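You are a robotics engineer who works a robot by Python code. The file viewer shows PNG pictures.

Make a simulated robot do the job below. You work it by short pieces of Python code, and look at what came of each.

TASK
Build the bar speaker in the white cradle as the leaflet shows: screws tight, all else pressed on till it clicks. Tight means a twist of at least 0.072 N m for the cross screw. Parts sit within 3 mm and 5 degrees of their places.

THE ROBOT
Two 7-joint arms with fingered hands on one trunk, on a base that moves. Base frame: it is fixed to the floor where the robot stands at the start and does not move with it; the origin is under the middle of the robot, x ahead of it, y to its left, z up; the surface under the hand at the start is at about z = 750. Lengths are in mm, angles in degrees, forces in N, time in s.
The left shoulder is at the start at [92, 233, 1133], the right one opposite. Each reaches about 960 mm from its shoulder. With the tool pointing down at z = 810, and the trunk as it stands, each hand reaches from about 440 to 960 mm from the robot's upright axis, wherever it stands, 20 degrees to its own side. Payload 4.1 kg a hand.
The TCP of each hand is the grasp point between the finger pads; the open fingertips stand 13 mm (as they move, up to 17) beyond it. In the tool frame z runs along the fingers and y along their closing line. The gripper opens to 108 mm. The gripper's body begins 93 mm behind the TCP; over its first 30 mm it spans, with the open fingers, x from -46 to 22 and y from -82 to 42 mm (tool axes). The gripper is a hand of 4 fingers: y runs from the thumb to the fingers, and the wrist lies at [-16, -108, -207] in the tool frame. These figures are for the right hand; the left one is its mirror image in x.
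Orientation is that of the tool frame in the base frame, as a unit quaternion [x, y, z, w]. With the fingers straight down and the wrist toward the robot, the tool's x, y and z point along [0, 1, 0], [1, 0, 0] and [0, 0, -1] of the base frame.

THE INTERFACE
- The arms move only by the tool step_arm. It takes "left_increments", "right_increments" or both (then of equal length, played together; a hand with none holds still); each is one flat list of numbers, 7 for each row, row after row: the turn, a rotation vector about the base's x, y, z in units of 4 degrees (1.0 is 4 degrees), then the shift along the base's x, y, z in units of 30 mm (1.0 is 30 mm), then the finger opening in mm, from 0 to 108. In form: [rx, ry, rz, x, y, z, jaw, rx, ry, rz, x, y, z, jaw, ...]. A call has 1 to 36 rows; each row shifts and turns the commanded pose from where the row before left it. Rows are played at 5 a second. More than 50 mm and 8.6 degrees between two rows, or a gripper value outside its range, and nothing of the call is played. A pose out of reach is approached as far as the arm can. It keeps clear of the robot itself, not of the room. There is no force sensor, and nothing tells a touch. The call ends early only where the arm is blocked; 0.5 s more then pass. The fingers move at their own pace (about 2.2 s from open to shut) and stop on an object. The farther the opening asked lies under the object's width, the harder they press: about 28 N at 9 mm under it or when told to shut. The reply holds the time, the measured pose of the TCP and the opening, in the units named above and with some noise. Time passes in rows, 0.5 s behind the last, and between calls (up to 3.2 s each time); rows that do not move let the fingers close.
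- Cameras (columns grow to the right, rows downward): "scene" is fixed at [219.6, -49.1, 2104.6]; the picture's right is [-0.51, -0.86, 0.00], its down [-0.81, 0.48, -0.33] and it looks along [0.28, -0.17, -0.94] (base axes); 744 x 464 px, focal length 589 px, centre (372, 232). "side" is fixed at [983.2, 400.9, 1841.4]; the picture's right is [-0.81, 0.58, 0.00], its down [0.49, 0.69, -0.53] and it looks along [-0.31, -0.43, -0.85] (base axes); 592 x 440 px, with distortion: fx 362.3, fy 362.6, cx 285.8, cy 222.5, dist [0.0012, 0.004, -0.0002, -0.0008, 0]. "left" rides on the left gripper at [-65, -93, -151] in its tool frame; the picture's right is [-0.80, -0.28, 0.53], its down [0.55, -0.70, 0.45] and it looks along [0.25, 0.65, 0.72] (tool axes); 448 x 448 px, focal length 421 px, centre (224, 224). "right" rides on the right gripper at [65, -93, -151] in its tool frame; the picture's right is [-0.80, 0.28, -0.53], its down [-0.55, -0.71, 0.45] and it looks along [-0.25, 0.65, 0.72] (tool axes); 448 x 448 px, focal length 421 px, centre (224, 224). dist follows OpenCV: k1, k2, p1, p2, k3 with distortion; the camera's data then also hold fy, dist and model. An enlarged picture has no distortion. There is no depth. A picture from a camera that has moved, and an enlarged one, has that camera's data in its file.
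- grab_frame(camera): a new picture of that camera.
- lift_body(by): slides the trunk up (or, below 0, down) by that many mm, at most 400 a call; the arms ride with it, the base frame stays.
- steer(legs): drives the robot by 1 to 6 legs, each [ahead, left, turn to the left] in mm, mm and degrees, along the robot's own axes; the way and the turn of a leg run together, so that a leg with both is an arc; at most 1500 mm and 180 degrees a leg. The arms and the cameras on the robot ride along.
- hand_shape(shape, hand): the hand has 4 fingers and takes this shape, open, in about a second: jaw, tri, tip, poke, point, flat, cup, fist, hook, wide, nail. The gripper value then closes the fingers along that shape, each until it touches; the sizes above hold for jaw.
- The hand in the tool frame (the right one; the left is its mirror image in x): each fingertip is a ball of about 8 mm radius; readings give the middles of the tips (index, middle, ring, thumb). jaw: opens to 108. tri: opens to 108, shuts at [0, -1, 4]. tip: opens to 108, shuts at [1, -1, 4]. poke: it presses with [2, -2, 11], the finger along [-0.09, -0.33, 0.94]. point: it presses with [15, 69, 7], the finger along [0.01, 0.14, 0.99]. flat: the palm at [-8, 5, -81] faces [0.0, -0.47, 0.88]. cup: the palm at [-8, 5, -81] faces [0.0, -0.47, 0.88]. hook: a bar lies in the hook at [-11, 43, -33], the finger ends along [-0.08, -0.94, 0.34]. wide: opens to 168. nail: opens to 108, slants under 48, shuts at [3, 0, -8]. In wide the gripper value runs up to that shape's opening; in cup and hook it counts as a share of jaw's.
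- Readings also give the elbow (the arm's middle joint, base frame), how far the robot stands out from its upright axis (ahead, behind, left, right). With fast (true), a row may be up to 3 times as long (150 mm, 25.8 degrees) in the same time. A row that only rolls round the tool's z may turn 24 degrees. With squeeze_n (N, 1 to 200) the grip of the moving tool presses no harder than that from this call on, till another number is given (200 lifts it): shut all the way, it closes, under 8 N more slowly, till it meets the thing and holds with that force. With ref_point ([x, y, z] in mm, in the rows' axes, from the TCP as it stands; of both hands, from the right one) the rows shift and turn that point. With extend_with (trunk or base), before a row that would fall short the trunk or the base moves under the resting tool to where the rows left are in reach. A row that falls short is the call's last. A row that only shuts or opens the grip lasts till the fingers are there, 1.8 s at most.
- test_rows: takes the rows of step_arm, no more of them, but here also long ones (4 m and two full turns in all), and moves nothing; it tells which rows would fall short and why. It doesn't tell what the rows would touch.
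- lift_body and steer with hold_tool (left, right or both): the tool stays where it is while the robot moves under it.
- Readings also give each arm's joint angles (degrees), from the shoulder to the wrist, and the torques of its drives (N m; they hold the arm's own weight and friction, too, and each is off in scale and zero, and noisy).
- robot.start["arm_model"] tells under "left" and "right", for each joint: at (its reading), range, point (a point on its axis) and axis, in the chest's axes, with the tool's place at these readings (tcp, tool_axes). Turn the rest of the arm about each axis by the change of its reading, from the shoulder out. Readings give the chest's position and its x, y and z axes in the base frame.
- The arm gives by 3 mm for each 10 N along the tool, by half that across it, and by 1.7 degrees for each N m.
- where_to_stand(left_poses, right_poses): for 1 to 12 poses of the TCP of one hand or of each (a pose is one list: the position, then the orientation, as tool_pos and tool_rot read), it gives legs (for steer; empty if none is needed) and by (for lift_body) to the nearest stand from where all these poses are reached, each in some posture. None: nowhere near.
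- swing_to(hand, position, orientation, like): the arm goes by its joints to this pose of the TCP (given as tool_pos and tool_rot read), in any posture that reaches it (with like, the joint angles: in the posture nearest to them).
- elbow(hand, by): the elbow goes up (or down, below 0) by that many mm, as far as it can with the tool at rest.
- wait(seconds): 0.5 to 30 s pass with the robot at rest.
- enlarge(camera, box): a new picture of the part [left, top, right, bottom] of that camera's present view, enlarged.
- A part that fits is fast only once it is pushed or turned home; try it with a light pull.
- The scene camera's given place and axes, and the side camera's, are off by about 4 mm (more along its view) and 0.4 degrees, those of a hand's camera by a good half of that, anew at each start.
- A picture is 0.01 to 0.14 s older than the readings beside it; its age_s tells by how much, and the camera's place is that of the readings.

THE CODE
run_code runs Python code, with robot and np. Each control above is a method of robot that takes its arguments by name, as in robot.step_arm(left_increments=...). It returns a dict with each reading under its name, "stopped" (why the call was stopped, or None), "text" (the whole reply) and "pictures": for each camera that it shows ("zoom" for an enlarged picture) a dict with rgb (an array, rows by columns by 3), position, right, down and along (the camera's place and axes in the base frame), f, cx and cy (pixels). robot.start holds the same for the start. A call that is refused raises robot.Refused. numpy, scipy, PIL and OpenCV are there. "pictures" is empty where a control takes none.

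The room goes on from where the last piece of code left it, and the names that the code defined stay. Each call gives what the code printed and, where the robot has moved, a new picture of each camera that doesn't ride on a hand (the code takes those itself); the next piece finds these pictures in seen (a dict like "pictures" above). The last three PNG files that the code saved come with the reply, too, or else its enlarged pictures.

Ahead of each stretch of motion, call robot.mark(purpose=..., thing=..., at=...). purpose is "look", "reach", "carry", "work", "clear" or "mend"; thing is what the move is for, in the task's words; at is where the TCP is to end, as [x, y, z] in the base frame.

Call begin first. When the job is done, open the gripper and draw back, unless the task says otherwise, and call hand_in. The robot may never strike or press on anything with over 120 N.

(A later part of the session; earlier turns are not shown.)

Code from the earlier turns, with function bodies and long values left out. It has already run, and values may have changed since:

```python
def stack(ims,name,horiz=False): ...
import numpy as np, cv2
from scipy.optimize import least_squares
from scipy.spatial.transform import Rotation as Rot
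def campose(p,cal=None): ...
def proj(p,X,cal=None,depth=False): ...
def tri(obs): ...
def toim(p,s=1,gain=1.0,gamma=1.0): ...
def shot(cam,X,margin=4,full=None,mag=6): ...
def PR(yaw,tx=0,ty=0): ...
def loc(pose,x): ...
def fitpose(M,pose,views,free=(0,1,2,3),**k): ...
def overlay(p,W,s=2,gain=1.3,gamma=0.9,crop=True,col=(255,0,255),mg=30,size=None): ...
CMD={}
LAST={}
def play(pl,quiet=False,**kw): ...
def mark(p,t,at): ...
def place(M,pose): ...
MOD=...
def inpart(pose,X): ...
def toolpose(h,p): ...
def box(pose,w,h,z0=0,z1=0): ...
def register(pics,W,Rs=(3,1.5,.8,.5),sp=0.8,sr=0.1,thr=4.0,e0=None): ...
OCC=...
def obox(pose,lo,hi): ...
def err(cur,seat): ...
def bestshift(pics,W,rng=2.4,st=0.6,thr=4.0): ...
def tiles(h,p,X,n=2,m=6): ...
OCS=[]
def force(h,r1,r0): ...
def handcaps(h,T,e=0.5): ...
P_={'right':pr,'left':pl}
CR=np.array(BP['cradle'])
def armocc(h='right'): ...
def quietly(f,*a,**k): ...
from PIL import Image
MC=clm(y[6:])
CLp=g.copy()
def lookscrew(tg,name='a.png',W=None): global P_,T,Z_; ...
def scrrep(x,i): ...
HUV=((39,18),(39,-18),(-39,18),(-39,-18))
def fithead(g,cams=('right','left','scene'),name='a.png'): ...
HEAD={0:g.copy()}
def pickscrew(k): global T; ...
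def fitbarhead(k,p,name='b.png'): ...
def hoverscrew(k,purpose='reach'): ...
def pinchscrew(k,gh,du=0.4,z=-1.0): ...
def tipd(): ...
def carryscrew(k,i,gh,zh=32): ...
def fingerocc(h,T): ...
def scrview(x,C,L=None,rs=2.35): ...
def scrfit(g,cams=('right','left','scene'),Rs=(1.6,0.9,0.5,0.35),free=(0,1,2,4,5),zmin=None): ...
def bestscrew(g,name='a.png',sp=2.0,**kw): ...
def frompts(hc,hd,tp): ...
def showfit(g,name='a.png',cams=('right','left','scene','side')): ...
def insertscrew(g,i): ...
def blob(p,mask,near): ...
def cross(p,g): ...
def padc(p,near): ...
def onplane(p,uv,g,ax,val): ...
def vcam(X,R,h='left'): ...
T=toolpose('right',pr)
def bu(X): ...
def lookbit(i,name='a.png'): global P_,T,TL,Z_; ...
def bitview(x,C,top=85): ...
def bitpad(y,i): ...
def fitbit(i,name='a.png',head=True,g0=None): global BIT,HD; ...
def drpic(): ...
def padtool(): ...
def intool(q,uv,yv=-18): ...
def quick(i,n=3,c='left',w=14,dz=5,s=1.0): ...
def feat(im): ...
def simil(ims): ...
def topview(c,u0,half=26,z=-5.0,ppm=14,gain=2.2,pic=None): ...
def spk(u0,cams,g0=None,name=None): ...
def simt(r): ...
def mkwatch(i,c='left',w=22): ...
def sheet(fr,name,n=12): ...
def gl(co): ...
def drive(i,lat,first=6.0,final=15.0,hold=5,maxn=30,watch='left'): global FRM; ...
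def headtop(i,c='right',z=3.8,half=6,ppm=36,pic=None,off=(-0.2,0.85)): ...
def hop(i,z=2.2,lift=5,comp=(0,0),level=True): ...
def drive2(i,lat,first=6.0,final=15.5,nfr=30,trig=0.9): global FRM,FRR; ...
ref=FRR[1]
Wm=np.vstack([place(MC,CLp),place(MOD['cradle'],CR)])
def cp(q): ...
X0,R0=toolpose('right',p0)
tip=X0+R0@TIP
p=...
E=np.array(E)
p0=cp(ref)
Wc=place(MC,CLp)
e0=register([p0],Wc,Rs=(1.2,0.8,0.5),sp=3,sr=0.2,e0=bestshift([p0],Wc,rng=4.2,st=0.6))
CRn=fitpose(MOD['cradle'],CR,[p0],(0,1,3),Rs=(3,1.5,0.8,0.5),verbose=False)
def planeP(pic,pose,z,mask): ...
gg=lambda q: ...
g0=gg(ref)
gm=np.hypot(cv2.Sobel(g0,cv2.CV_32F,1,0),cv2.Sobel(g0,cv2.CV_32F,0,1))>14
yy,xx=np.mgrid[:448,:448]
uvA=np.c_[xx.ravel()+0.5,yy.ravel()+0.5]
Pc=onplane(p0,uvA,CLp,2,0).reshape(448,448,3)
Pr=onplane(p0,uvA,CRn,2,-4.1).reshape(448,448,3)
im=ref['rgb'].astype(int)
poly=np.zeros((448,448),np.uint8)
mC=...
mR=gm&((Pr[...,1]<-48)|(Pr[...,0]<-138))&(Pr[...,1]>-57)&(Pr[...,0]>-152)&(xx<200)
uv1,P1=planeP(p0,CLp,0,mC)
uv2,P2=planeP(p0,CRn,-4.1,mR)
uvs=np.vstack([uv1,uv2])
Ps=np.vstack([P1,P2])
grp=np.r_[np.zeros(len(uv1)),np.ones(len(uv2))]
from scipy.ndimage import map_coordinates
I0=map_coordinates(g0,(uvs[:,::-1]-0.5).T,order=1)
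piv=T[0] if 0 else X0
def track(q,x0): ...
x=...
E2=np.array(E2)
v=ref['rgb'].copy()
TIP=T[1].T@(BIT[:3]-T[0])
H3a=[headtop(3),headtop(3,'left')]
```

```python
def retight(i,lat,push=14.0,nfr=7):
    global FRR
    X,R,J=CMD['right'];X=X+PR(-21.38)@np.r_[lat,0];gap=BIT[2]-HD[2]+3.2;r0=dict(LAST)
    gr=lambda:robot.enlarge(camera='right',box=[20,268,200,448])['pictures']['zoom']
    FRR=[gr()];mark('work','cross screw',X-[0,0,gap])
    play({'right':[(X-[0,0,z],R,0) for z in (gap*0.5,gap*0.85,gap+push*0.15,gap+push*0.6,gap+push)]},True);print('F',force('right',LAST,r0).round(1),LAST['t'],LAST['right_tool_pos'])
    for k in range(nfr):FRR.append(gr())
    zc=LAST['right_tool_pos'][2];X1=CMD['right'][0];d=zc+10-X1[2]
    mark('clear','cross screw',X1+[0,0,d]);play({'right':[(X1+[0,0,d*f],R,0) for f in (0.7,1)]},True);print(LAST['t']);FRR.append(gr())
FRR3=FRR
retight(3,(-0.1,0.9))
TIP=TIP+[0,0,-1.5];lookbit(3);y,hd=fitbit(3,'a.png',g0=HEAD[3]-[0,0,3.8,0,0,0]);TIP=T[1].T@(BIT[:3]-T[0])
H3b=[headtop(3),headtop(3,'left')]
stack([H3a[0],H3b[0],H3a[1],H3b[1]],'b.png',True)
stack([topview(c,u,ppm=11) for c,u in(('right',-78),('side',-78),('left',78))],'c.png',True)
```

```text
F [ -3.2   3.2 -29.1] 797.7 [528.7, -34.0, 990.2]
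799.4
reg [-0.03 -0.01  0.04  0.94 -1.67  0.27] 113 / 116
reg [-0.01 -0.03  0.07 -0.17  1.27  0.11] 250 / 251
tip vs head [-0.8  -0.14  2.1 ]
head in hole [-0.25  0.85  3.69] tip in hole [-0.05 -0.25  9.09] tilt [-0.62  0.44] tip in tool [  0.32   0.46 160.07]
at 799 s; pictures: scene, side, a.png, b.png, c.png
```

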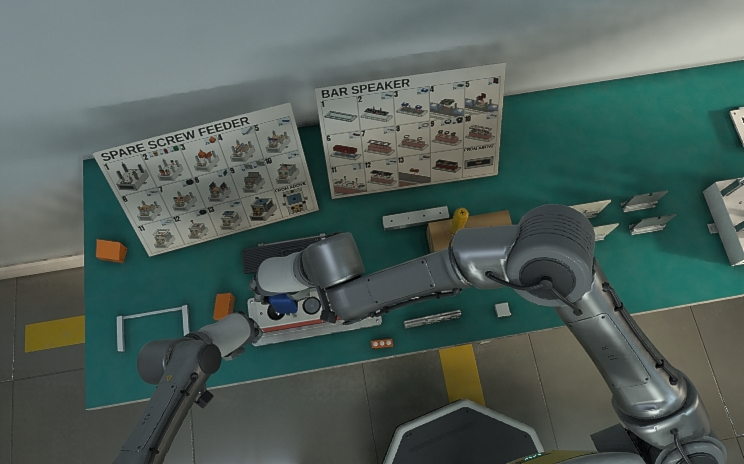

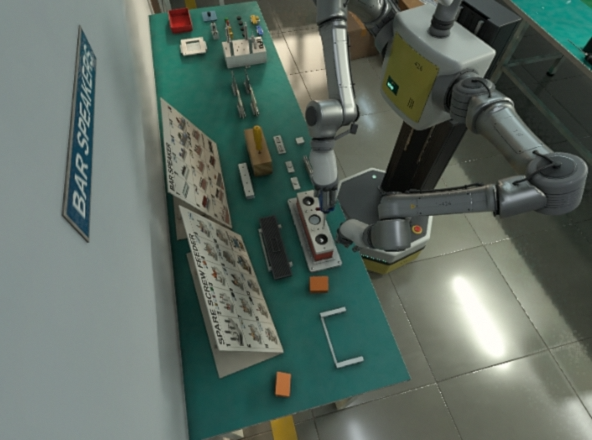

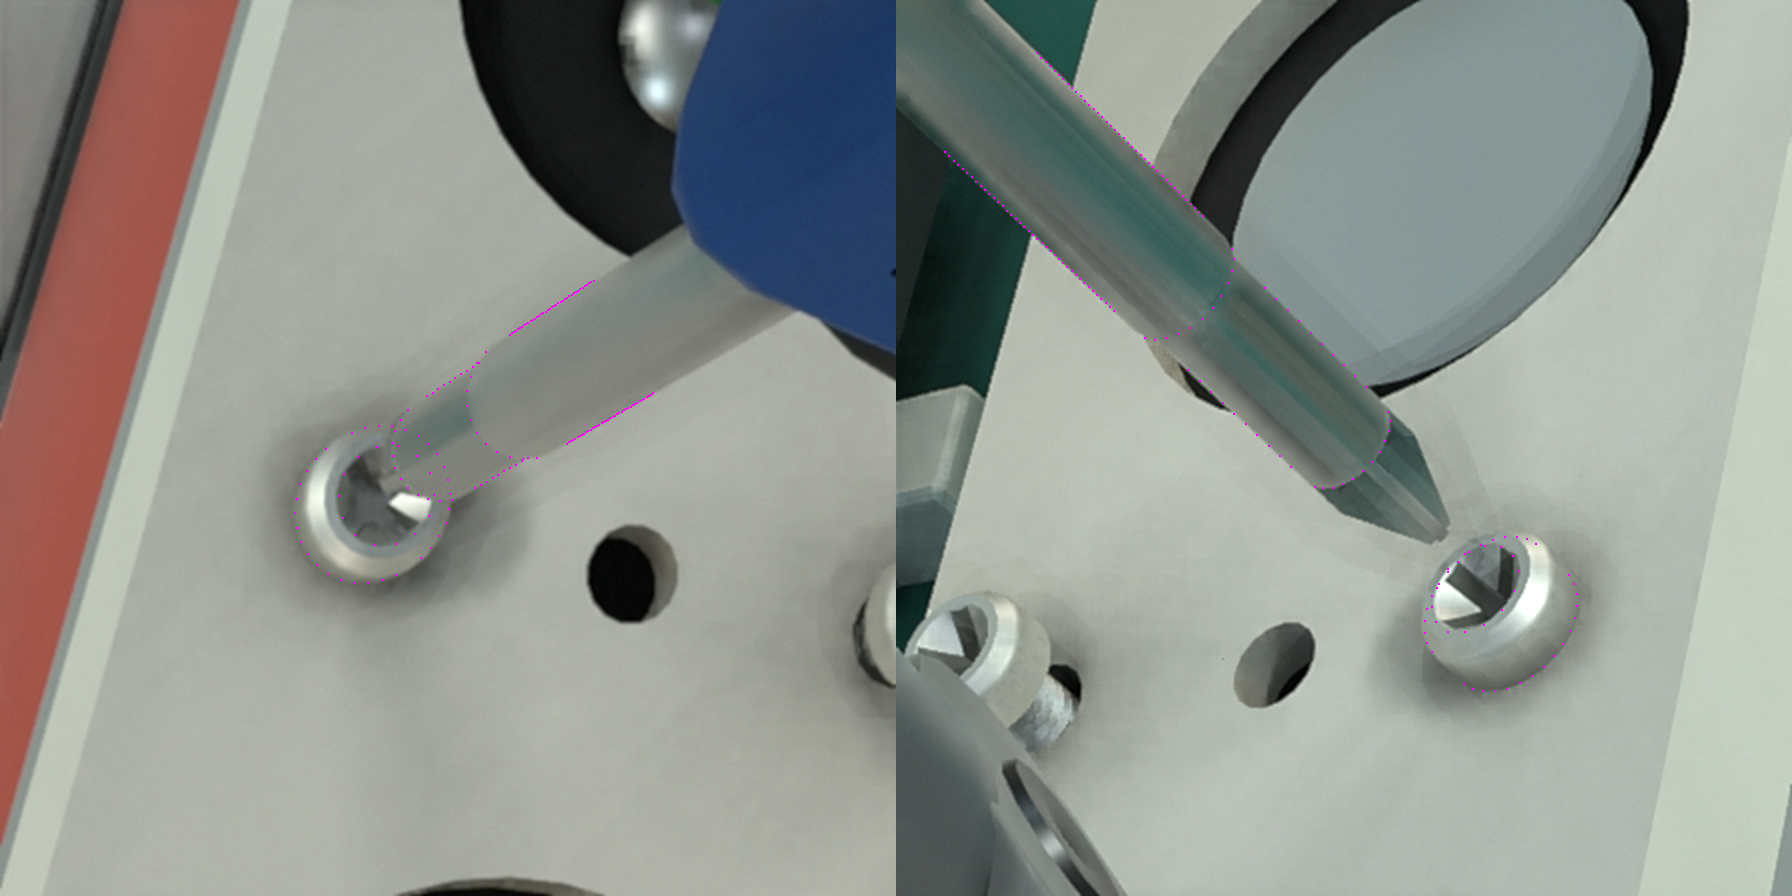

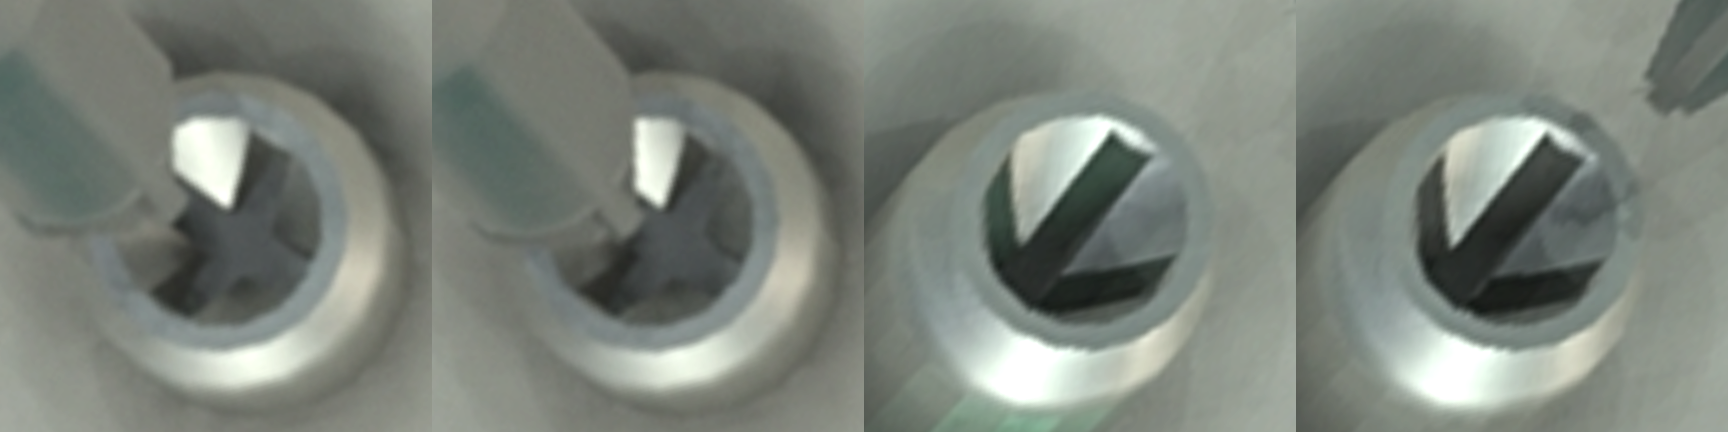

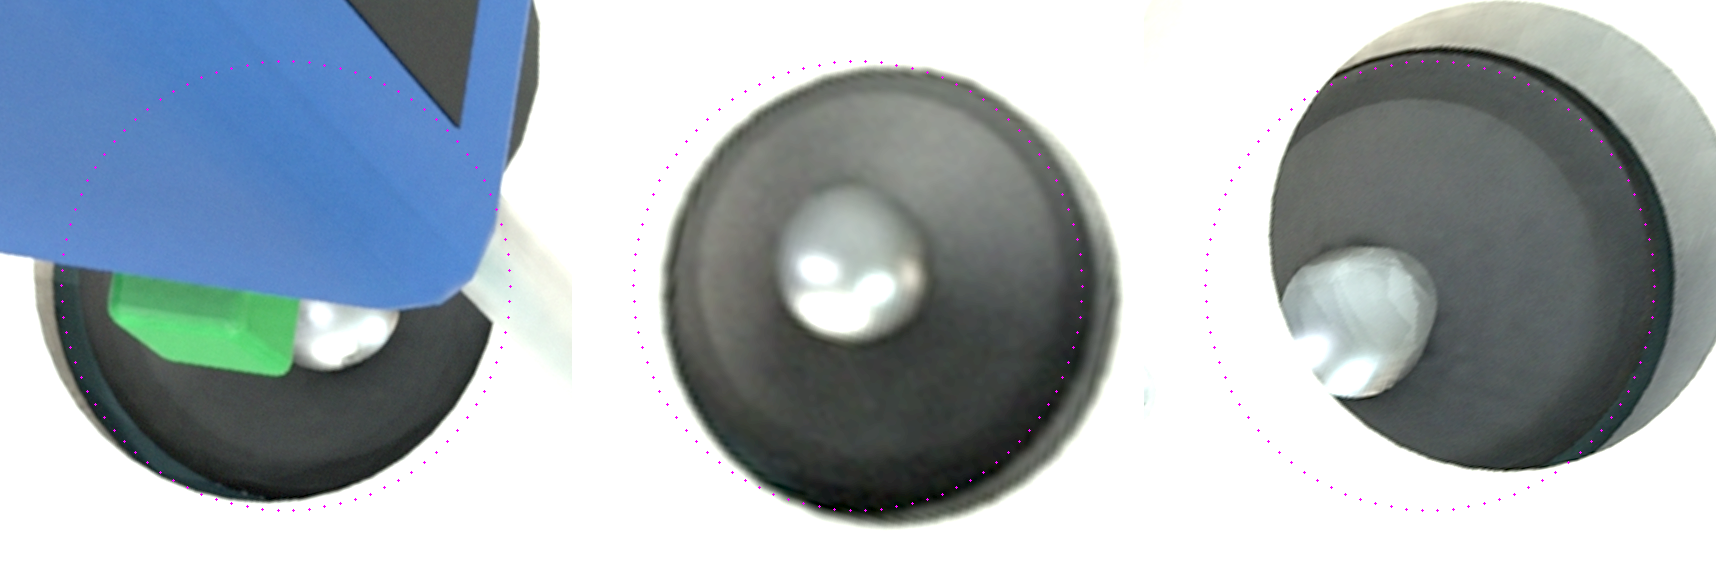

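```python
def clvscr(c):
    X=box(CR,305,115,-16,66)
    pics=tiles(c,P_[c],X,3) if c in P_ else [shot(c,X)]
    for q in pics:q.pop('adj',None);q.pop('pivot',None)
    tip=T[0]+T[1]@TIP
    OCS[:]=handcaps('left',TL,1)+handcaps('right',T,1)+armocc('right')[1:4]+armocc('left')[1:4]+[(tip,tip-T[1][:,2]*90,6),(tip-T[1][:,2]*105,tip-T[1][:,2]*200,27)]
    OCC[:]=[obox(CLp,(-121,-31,-62),(121,31,-0.5))];Wr=place(MOD['cradle'],CR)
    e=register(pics,Wr,e0=bestshift(pics,Wr,rng=3.6,st=0.6),Rs=(1.0,0.6,0.4),sp=1.5);OCC[:]=[]
    x=fitpose(MC,CLp,[pics],(0,1,3),Rs=(2,1,0.6,0.4),verbose=False);OCS[:]=[]
    print(c,'clamp in cradle',inpart(CR,x[:3]).round(2),round(x[3]-CR[3],2));return x,pics
res_={c:clvscr(c) for c in ('left','right','side','scene')}
print('stored',inpart(CR,CLp[:3]),CLp[3]-CR[3])
```

```text
reg [ 0.08  0.02 -0.03  0.48  1.3  -0.64] 111 / 112
left clamp in cradle [-1.83 -1.17 63.75] -0.68
reg [ 0.01  0.04 -0.02  1.72 -0.62  2.9 ] 26 / 44
right clamp in cradle [-1.17 -0.98 63.75] -0.37
reg [ 0. -0.  0.  0.  0.  0.] 68 / 148
side clamp in cradle [-0.13 -0.36 63.75] -0.53
reg [ 0.01  0.01 -0.01  0.16 -0.15  0.78] 51 / 84
scene clamp in cradle [ 0.19 -0.68 63.75] -0.49
stored [-0.25 -0.79 63.75] -0.3720594718259491
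at 799 s; pictures: 5783_zoom.png, 5785_zoom.png, 5787_zoom.png
```

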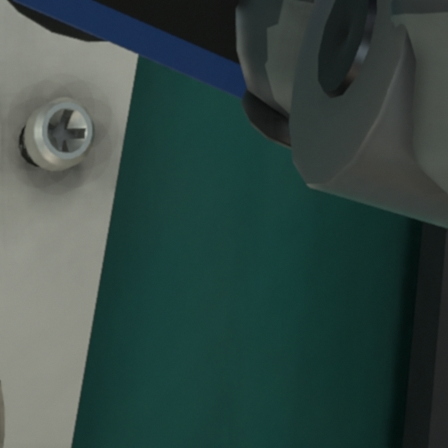

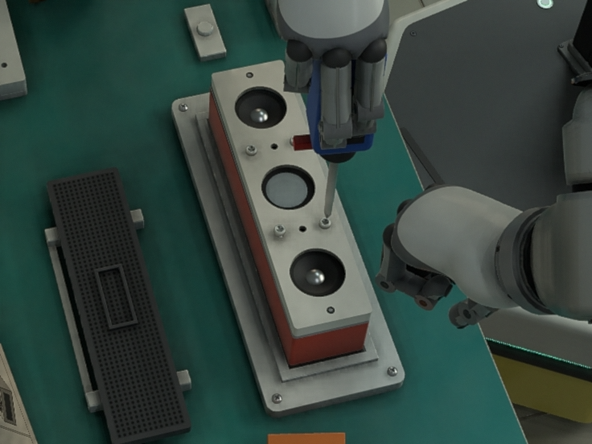

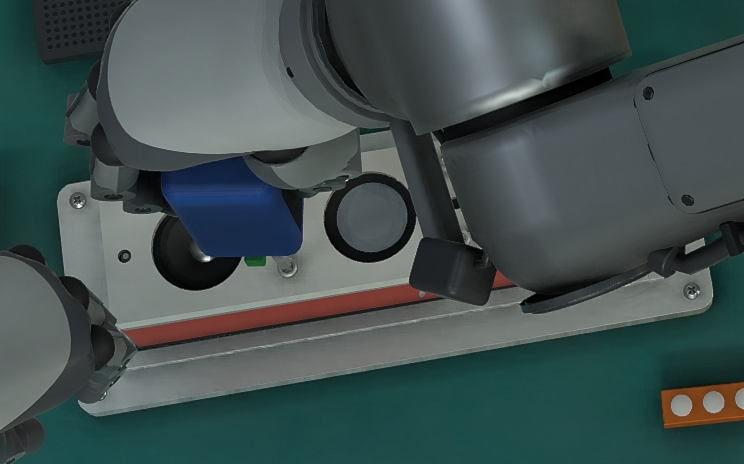

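```python
lookbit(3)
r=hop(2,z=2.6,comp=(0,-0.2),level=False);r0=dict(LAST)
lookbit(2);y,hd=fitbit(2)
```

```text
reg [-0.04 -0.01  0.04  0.93 -1.66  0.26] 107 / 109
reg [-0.01 -0.03  0.07 -0.16  1.28  0.11] 248 / 250
tip vs head [-0.1  -0.69  1.35]
[[-39.0, -13.9, 14.9], [-39.0, -0.1, 15.2], [-39.0, 13.9, 15.1], [-39.0, 18.4, 10.1]]
reg [-0.   -0.02  0.05  1.02 -1.62  0.58] 199 / 202
reg [-0.   -0.02  0.07  0.02  1.19 -0.04] 282 / 284
tip vs head [0.25 0.03 3.02]
head in hole [ 2.26 -1.86 18.14] tip in hole [-1.76  2.79  1.05] tilt [-0.96 -0.61] tip in tool [ -1.64   2.88 169.48]
at 801 s; pictures: scene, side, a.png
```

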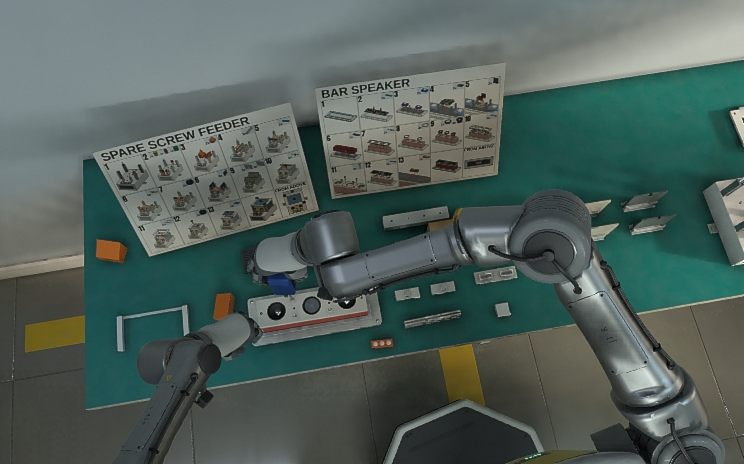

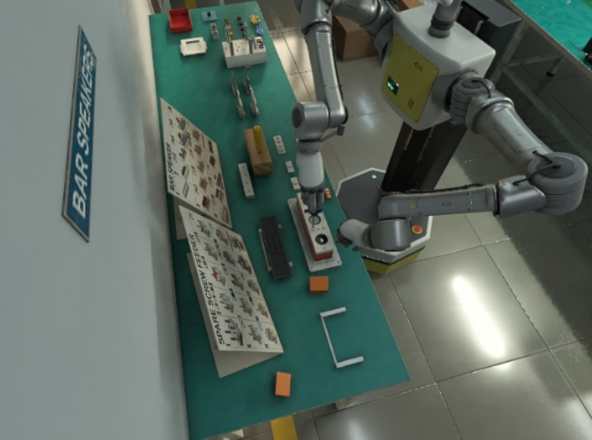

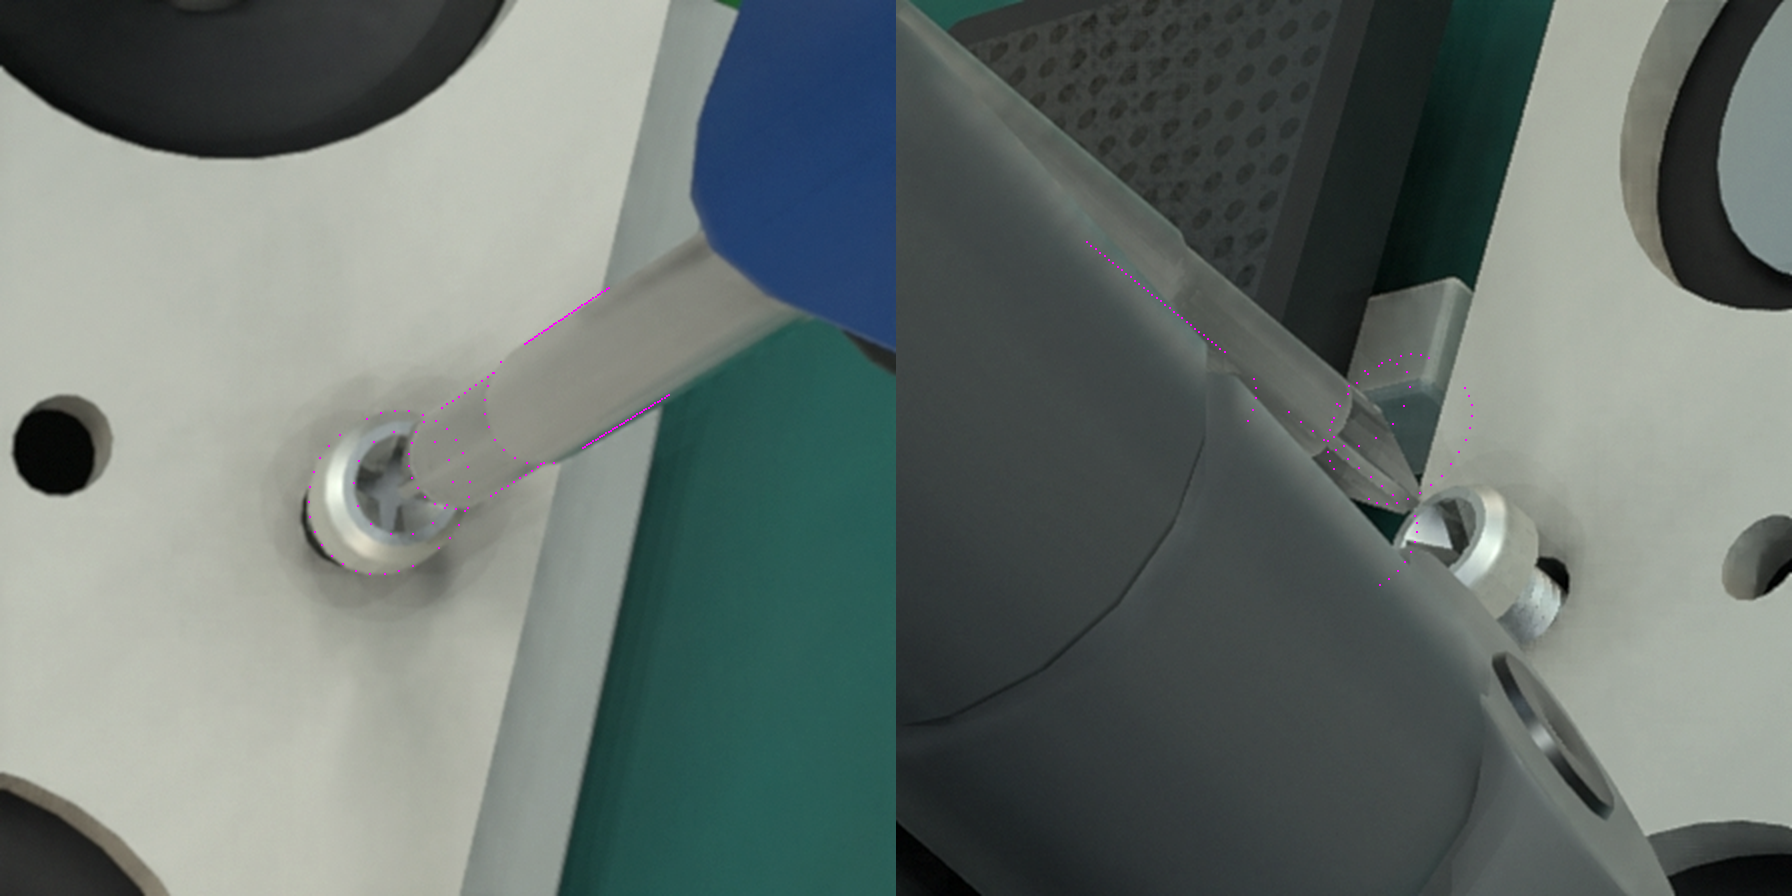

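```python
zl,zr=Z_['s']['left'],Z_['s']['right'];hc=np.r_[loc(CLp,[*HUV[2],0]),CLp[3],0,0]
hh,e1=tri([(zl,np.array([1441-896,531])/2),(zr,np.array([405,484])/2)]);print('head',inpart(hc,hh),e1)
def f_(p): return np.r_[proj(zl,p)-np.array([1411-896,502])/2,proj(zr,p+[0,0,9.1])-np.array([460,461])/2]
s_=least_squares(f_,T[0]+T[1]@TIP);print('tip',inpart(hc,s_.x),s_.fun,'pred',inpart(hc,T[0]+T[1]@TIP))
BIT=np.r_[s_.x,-21.4,-0.6,0.4];HD=np.r_[hh,-21.4,0,0]
stack([overlay(v,np.vstack([bitview(BIT,campose(v)[0],40),scrview(HD,campose(v)[0])[40:]]),s=2,crop=False,gain=1.2) for v in (zr,zl)],'a.png',True)
```

```text
head [-0.05  0.47  8.22] [0.22 0.22]
tip [ 0.7   0.69 10.66] [ 0.7  -0.34  0.65 -0.27] pred [ 0.23  0.57 10.51]
at 801 s; pictures: a.png
```

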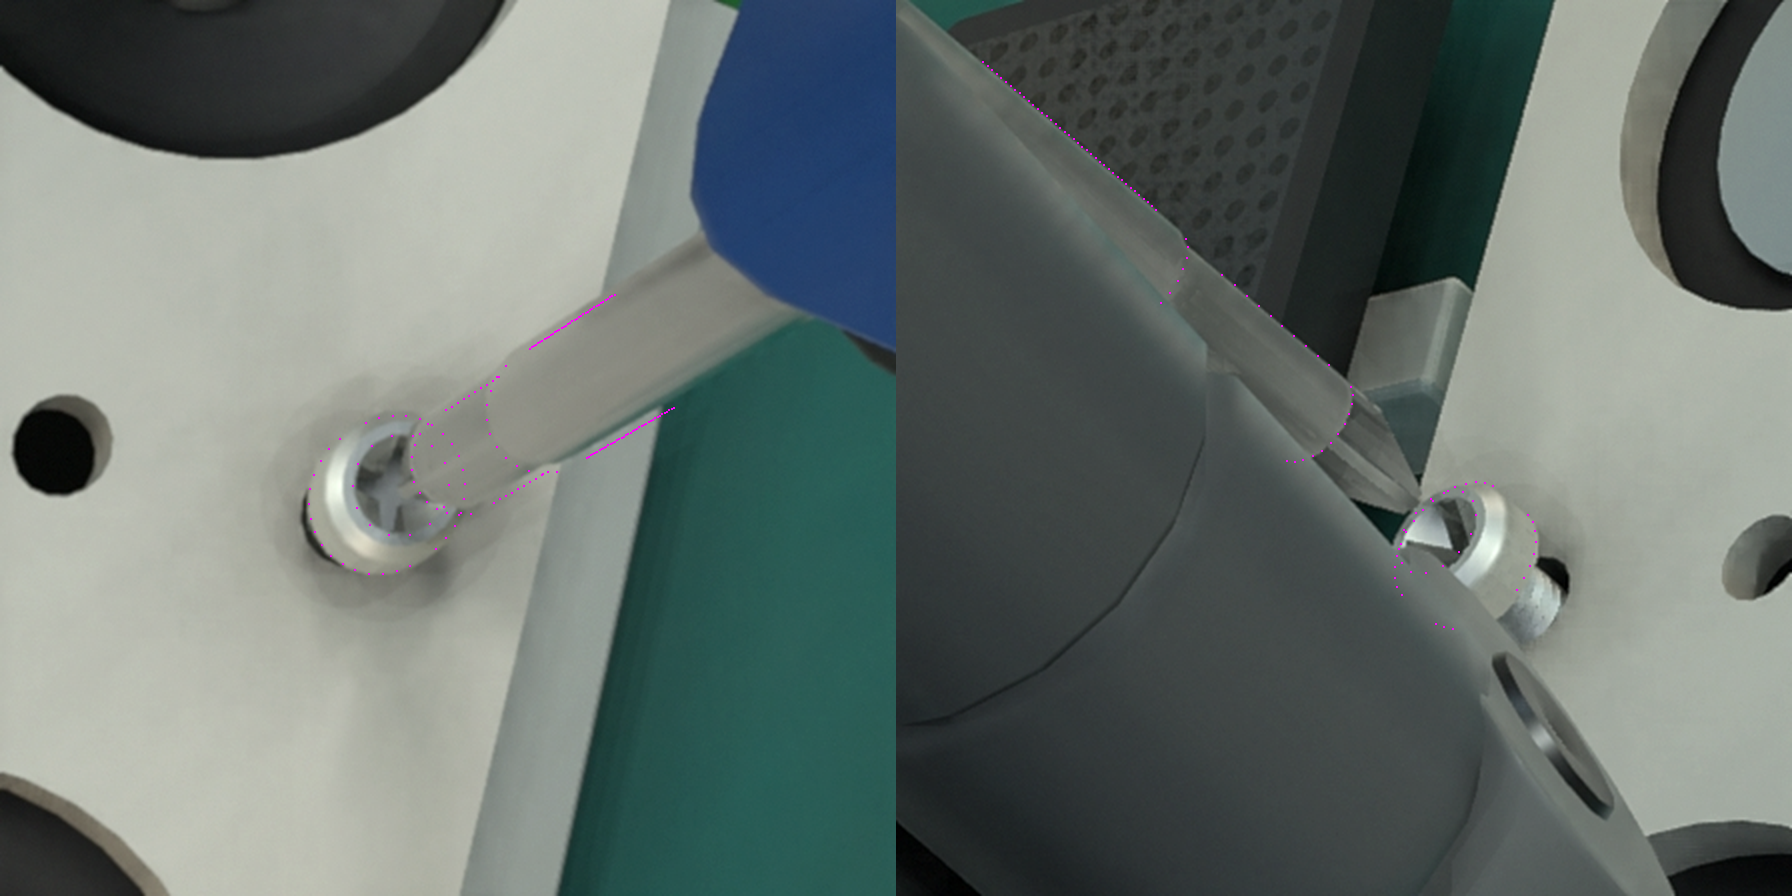

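```python
HD[2]=CLp[2]+7.8
X,R,J=CMD['right'];X=X+PR(-21.38)@np.r_[-0.7,0,0];gap=BIT[2]-HD[2]+2.9;r0=dict(LAST)
zs=[gap*0.4,gap*0.8]+[gap+z for z in (1.5,4,6,6.3,6.6,6.9,7.2,7.5,7.8,8.5,10,11.5,13,14.5,16,17,18,18.5,18.7,18.9,19,19)]
mark('work','cross screw',X-[0,0,gap+3.6])
r=play({'right':[(X-[0,0,z],R,0) for z in zs]},True);print('F',force('right',LAST,r0).round(1),LAST['t'],LAST['right_tool_pos'])
L_=quick(2,5,w=18)
zc=LAST['right_tool_pos'][2];X1=CMD['right'][0];d=zc+12-X1[2]
mark('clear','cross screw',X1+[0,0,d]);r=play({'right':[(X1+[0,0,d*f],R,0) for f in (0.7,1)]},True)
stack([i.resize((360,360)) for i in L_],'a.png',True)
lookbit(2)
stack([toim(Z_['s'][c],2,1.2) for c in ('right','left')],'b.png',True)
```

```text
F [ -4.1   3.6 -28.5] 806.0 [563.5, -46.9, 989.1]
[ 432.   161.3 1021. ] 0.028 [ 432.   161.3 1021.1] 0.028 [ 432.   161.3 1021. ] 0.019 [ 432.   161.3 1021.1] 0.032 [ 432.   161.4 1021. ] 0.023 reg [-0.02 -0.01  0.09 -0.03 -2.11  0.77] 208 / 210
reg [-0.02 -0.    0.07 -0.5  -0.51 -0.32] 288 / 290
tip vs head [-0.36  0.4   2.92]
at 808 s; pictures: scene, side, a.png, b.png
```

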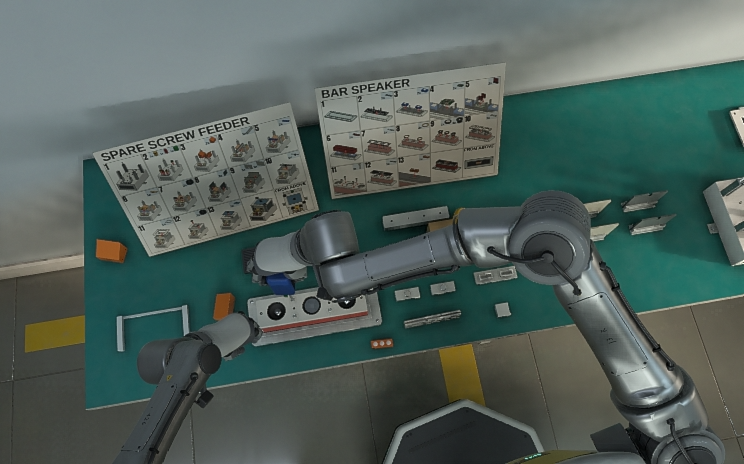

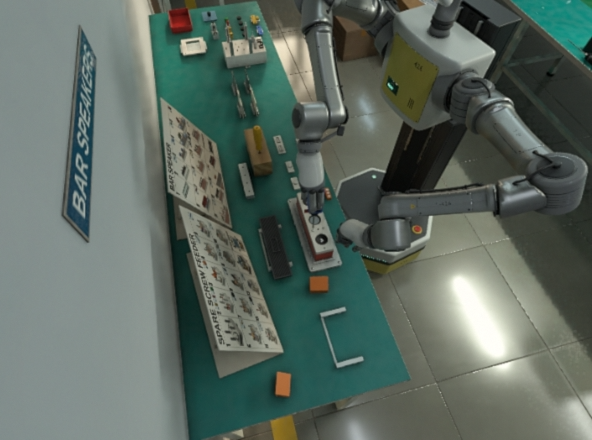

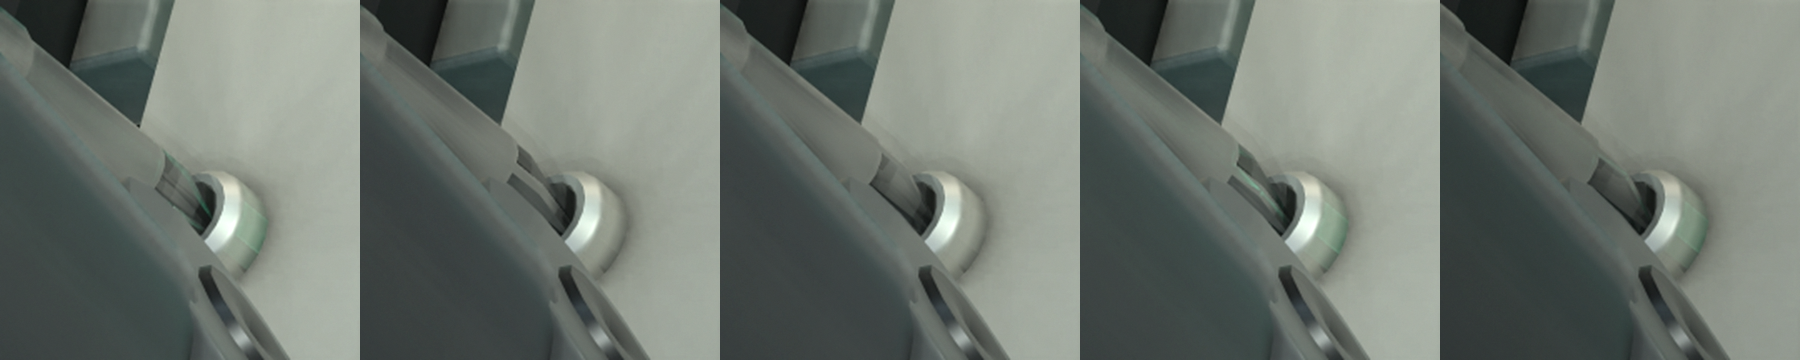

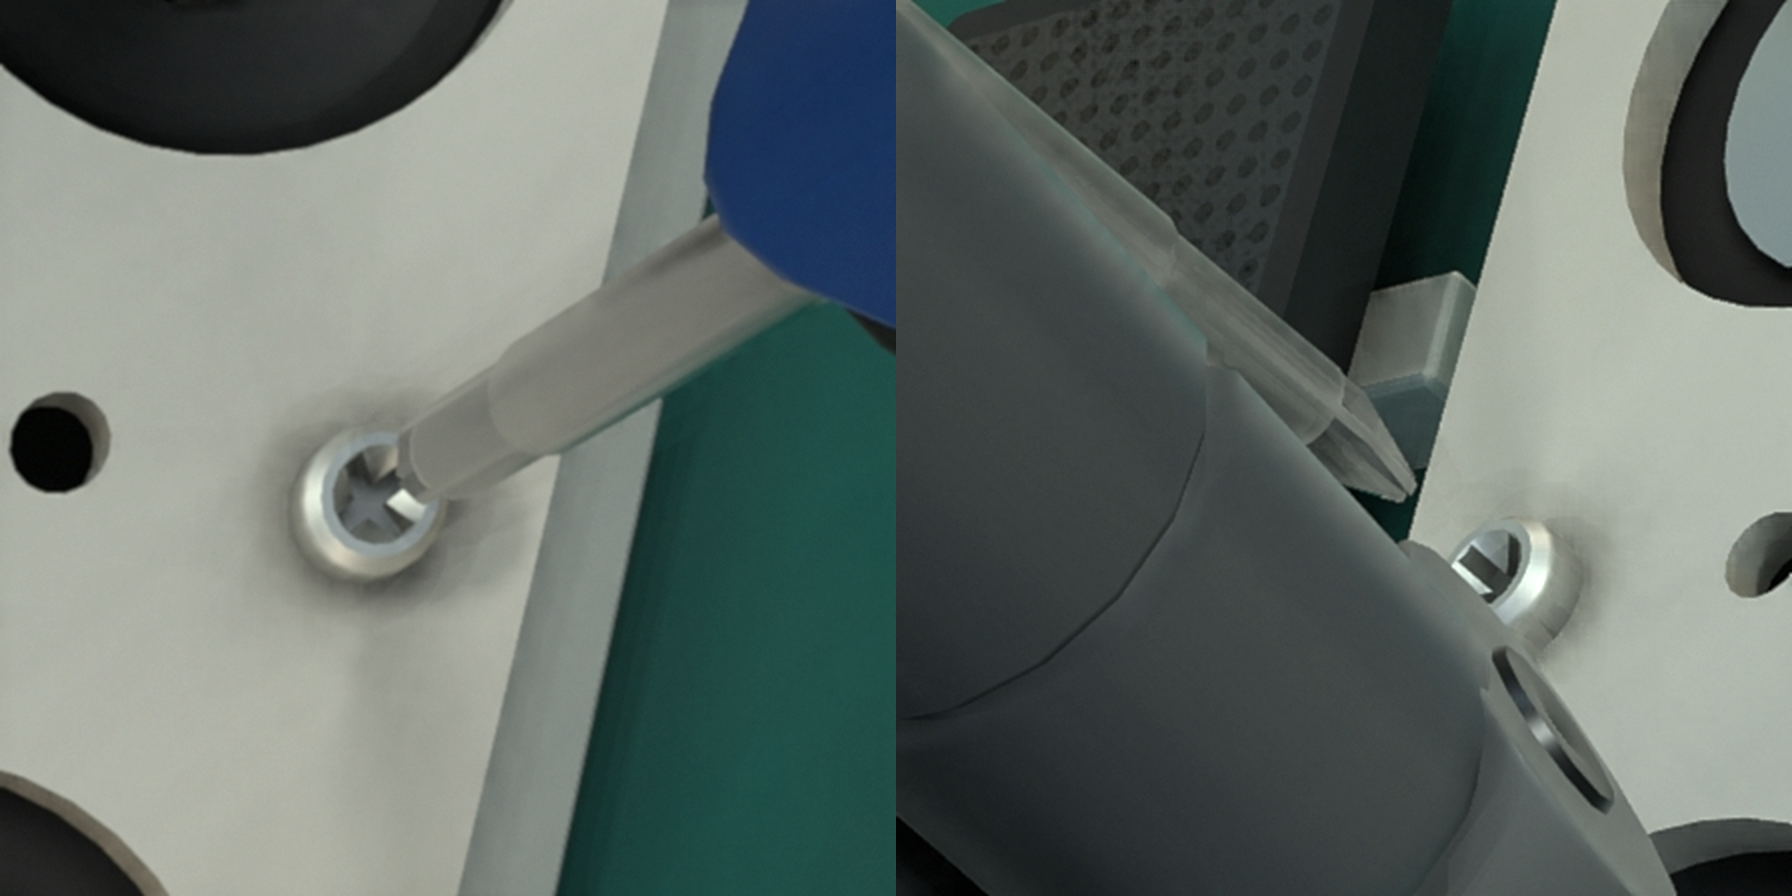

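```python
stack([headtop(2),headtop(3),headtop(0,'left'),headtop(1,'left')],'a.png',True)
def f_(p): return np.r_[proj(Z_['s']['left'],p)-np.array([1405-896,491])/2,proj(Z_['s']['right'],p+[0,0,9.1])-np.array([459,447])/2]
s_=least_squares(f_,T[0]+T[1]@TIP);hc=np.r_[loc(CLp,[*HUV[2],0]),CLp[3],0,0];print('tip',inpart(hc,s_.x),s_.fun,T[1].T@(s_.x-T[0]))
BIT=np.r_[s_.x,-21.4,-0.3,0.3];TIP=T[1].T@(s_.x-T[0])
stack([topview(c,u,ppm=11) for c,u in(('right',-78),('scene',-78),('side',-78))],'b.png',True)
```

```text
tip [ 0.41  0.32 11.93] [ 0.78 -0.38  0.73 -0.3 ] [  0.79  -0.46 158.56]
at 808 s; pictures: a.png, b.png
```

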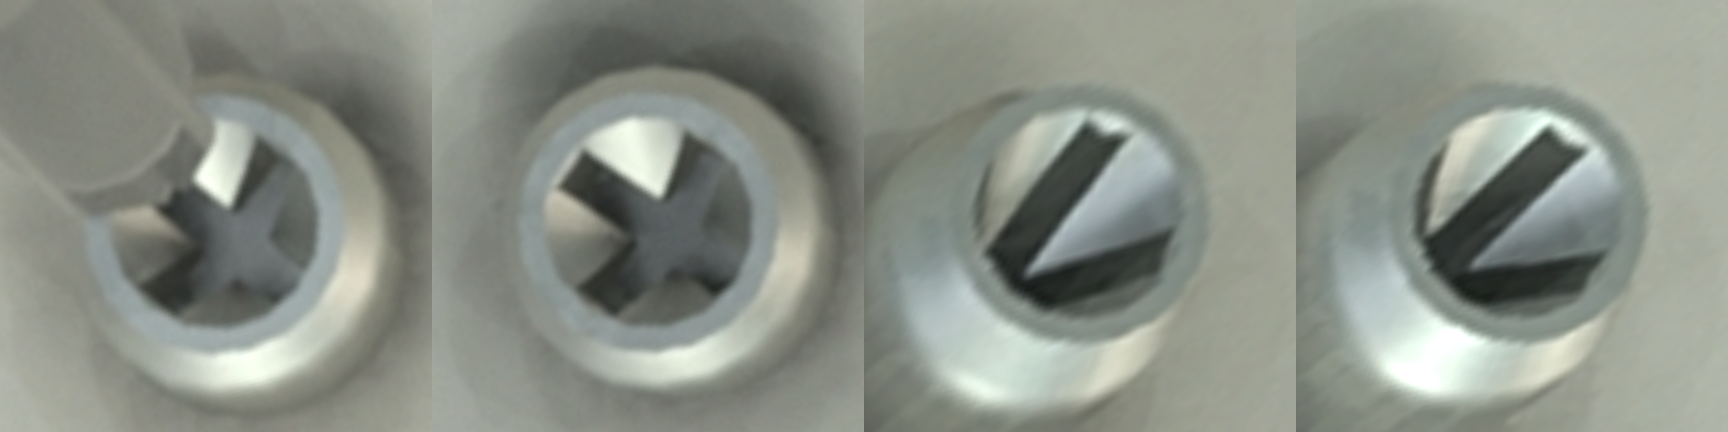

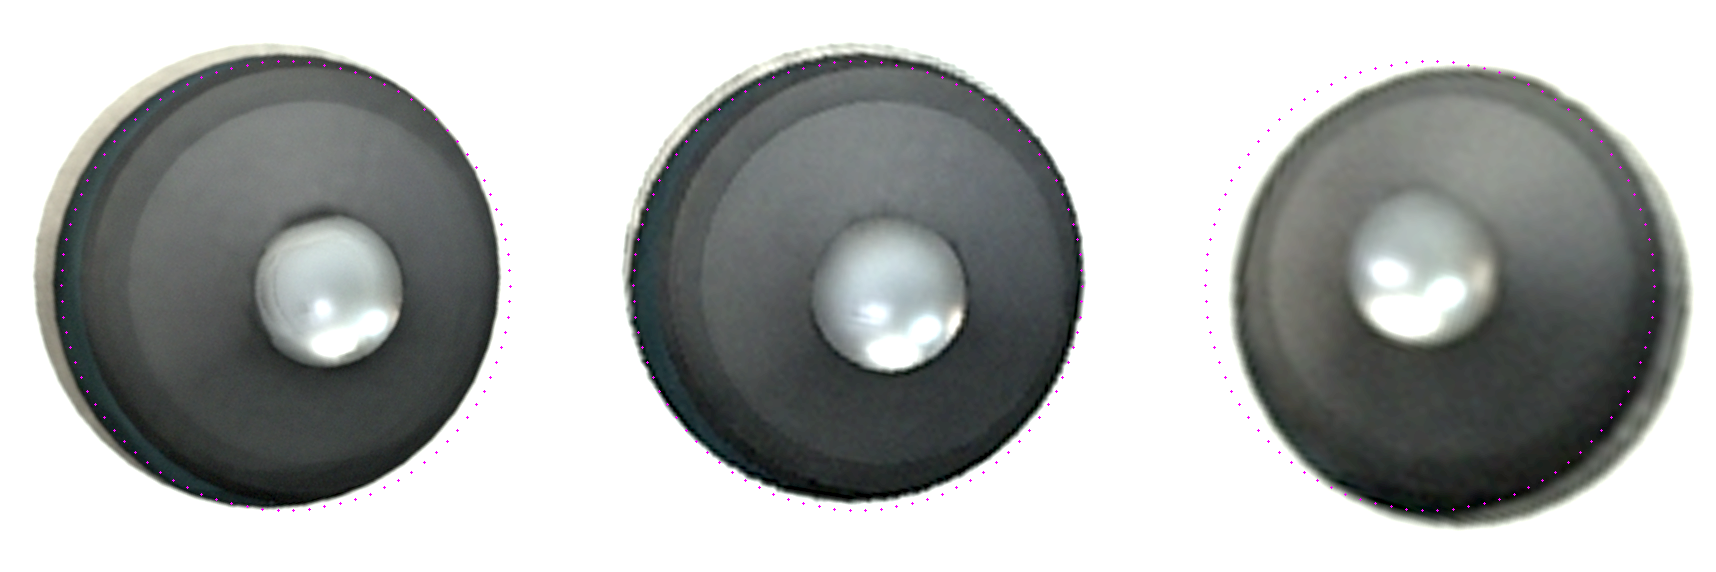

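```python
HEAD0=dict((k,v.copy()) for k,v in HEAD.items())
for k in range(4):HEAD[k]=np.r_[loc(CLp,[HUV[k][0]-0.2,HUV[k][1]+0.8,3.8]),-21.4,0,0]
H0a=[headtop(0,'left')]
r=hop(0,z=3.0,lift=4,level=False)
lookbit(0);y,hd=fitbit(0);H0a.append(headtop(0))
```

```text
[[-31.2, 18.4, 15.6], [-15.6, 18.5, 15.9], [2.1, 18.6, 15.8], [19.7, 18.7, 15.8], [35.0, 18.8, 14.1], [38.8, 18.8, 6.8]]
reg [-0.05 -0.01  0.14  0.41 -1.67 -0.06] 334 / 343
reg [0. 0. 0. 0. 0. 0.] 251 / 273
tip vs head [-0.81  0.82  3.54]
head in hole [-0.45  1.02  3.73] tip in hole [-0.84  1.8   7.7 ] tilt [-0.45 -0.27] tip in tool [  0.56  -0.59 158.19]
at 809 s; pictures: scene, side, a.png
```

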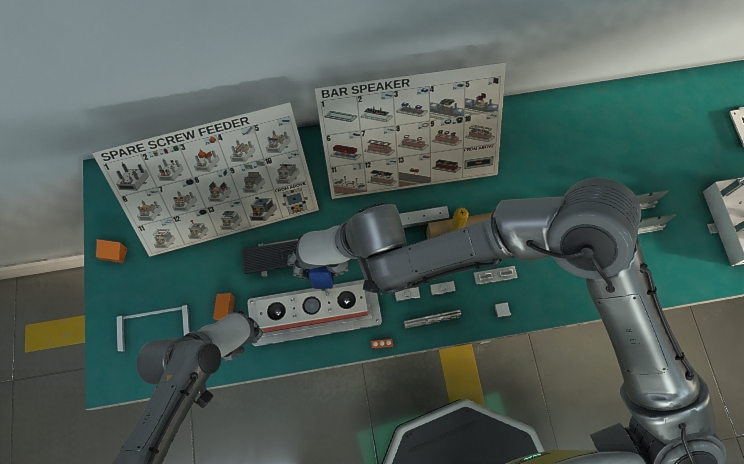

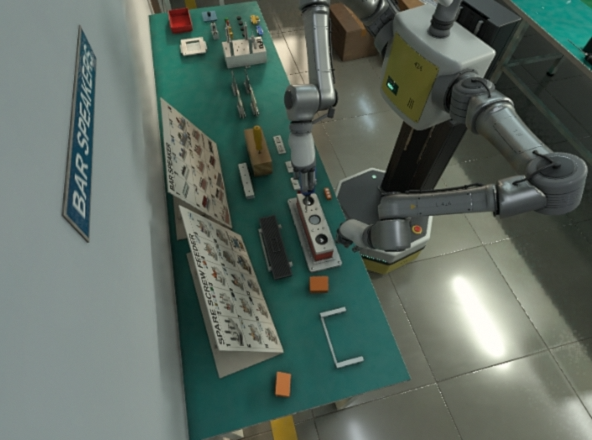

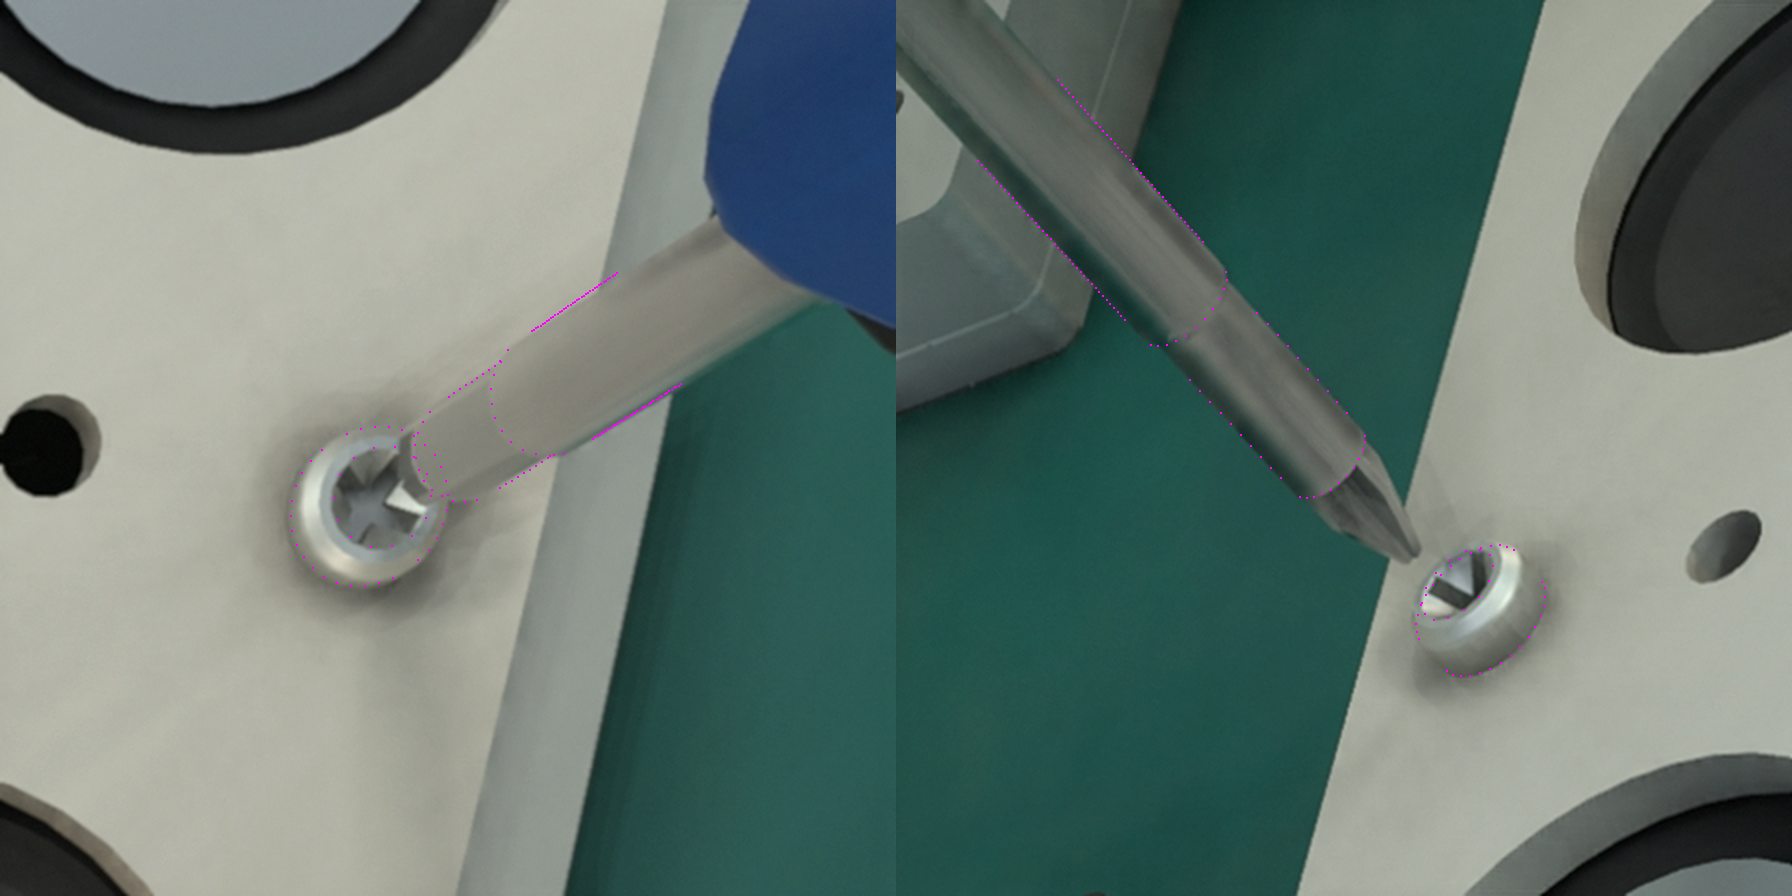

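```python
retight(0,(0.4,-0.8),push=15.0,nfr=12)
TIP=TIP+[0,0,-1.5];lookbit(0);y,hd=fitbit(0,None);TIP=T[1].T@(BIT[:3]-T[0])
stack([H0a[1],headtop(0),H0a[0],headtop(0,'left')],'a.png',True)
stack([headtop(k) for k in (1,2,3)],'b.png',True)
stack([topview(c,u,ppm=11) for c,u in(('right',-78),('scene',-78),('left',78))],'c.png',True)
```

```text
F [ -2.9   3.4 -34.6] 810.8 [533.2, -118.4, 986.4]
812.8
reg [-0.02  0.01  0.12 -1.16 -0.71 -0.15] 338 / 346
reg [-0.04  0.01  0.11  0.54 -0.65 -0.43] 280 / 281
tip vs head [ 0.36 -1.12  4.65]
head in hole [-0.32  0.87  3.85] tip in hole [ 0.44 -0.05  8.84] tilt [-0.67  0.22] tip in tool [  0.46  -0.67 156.65]
at 813 s; pictures: scene, side, a.png, b.png, c.png
```

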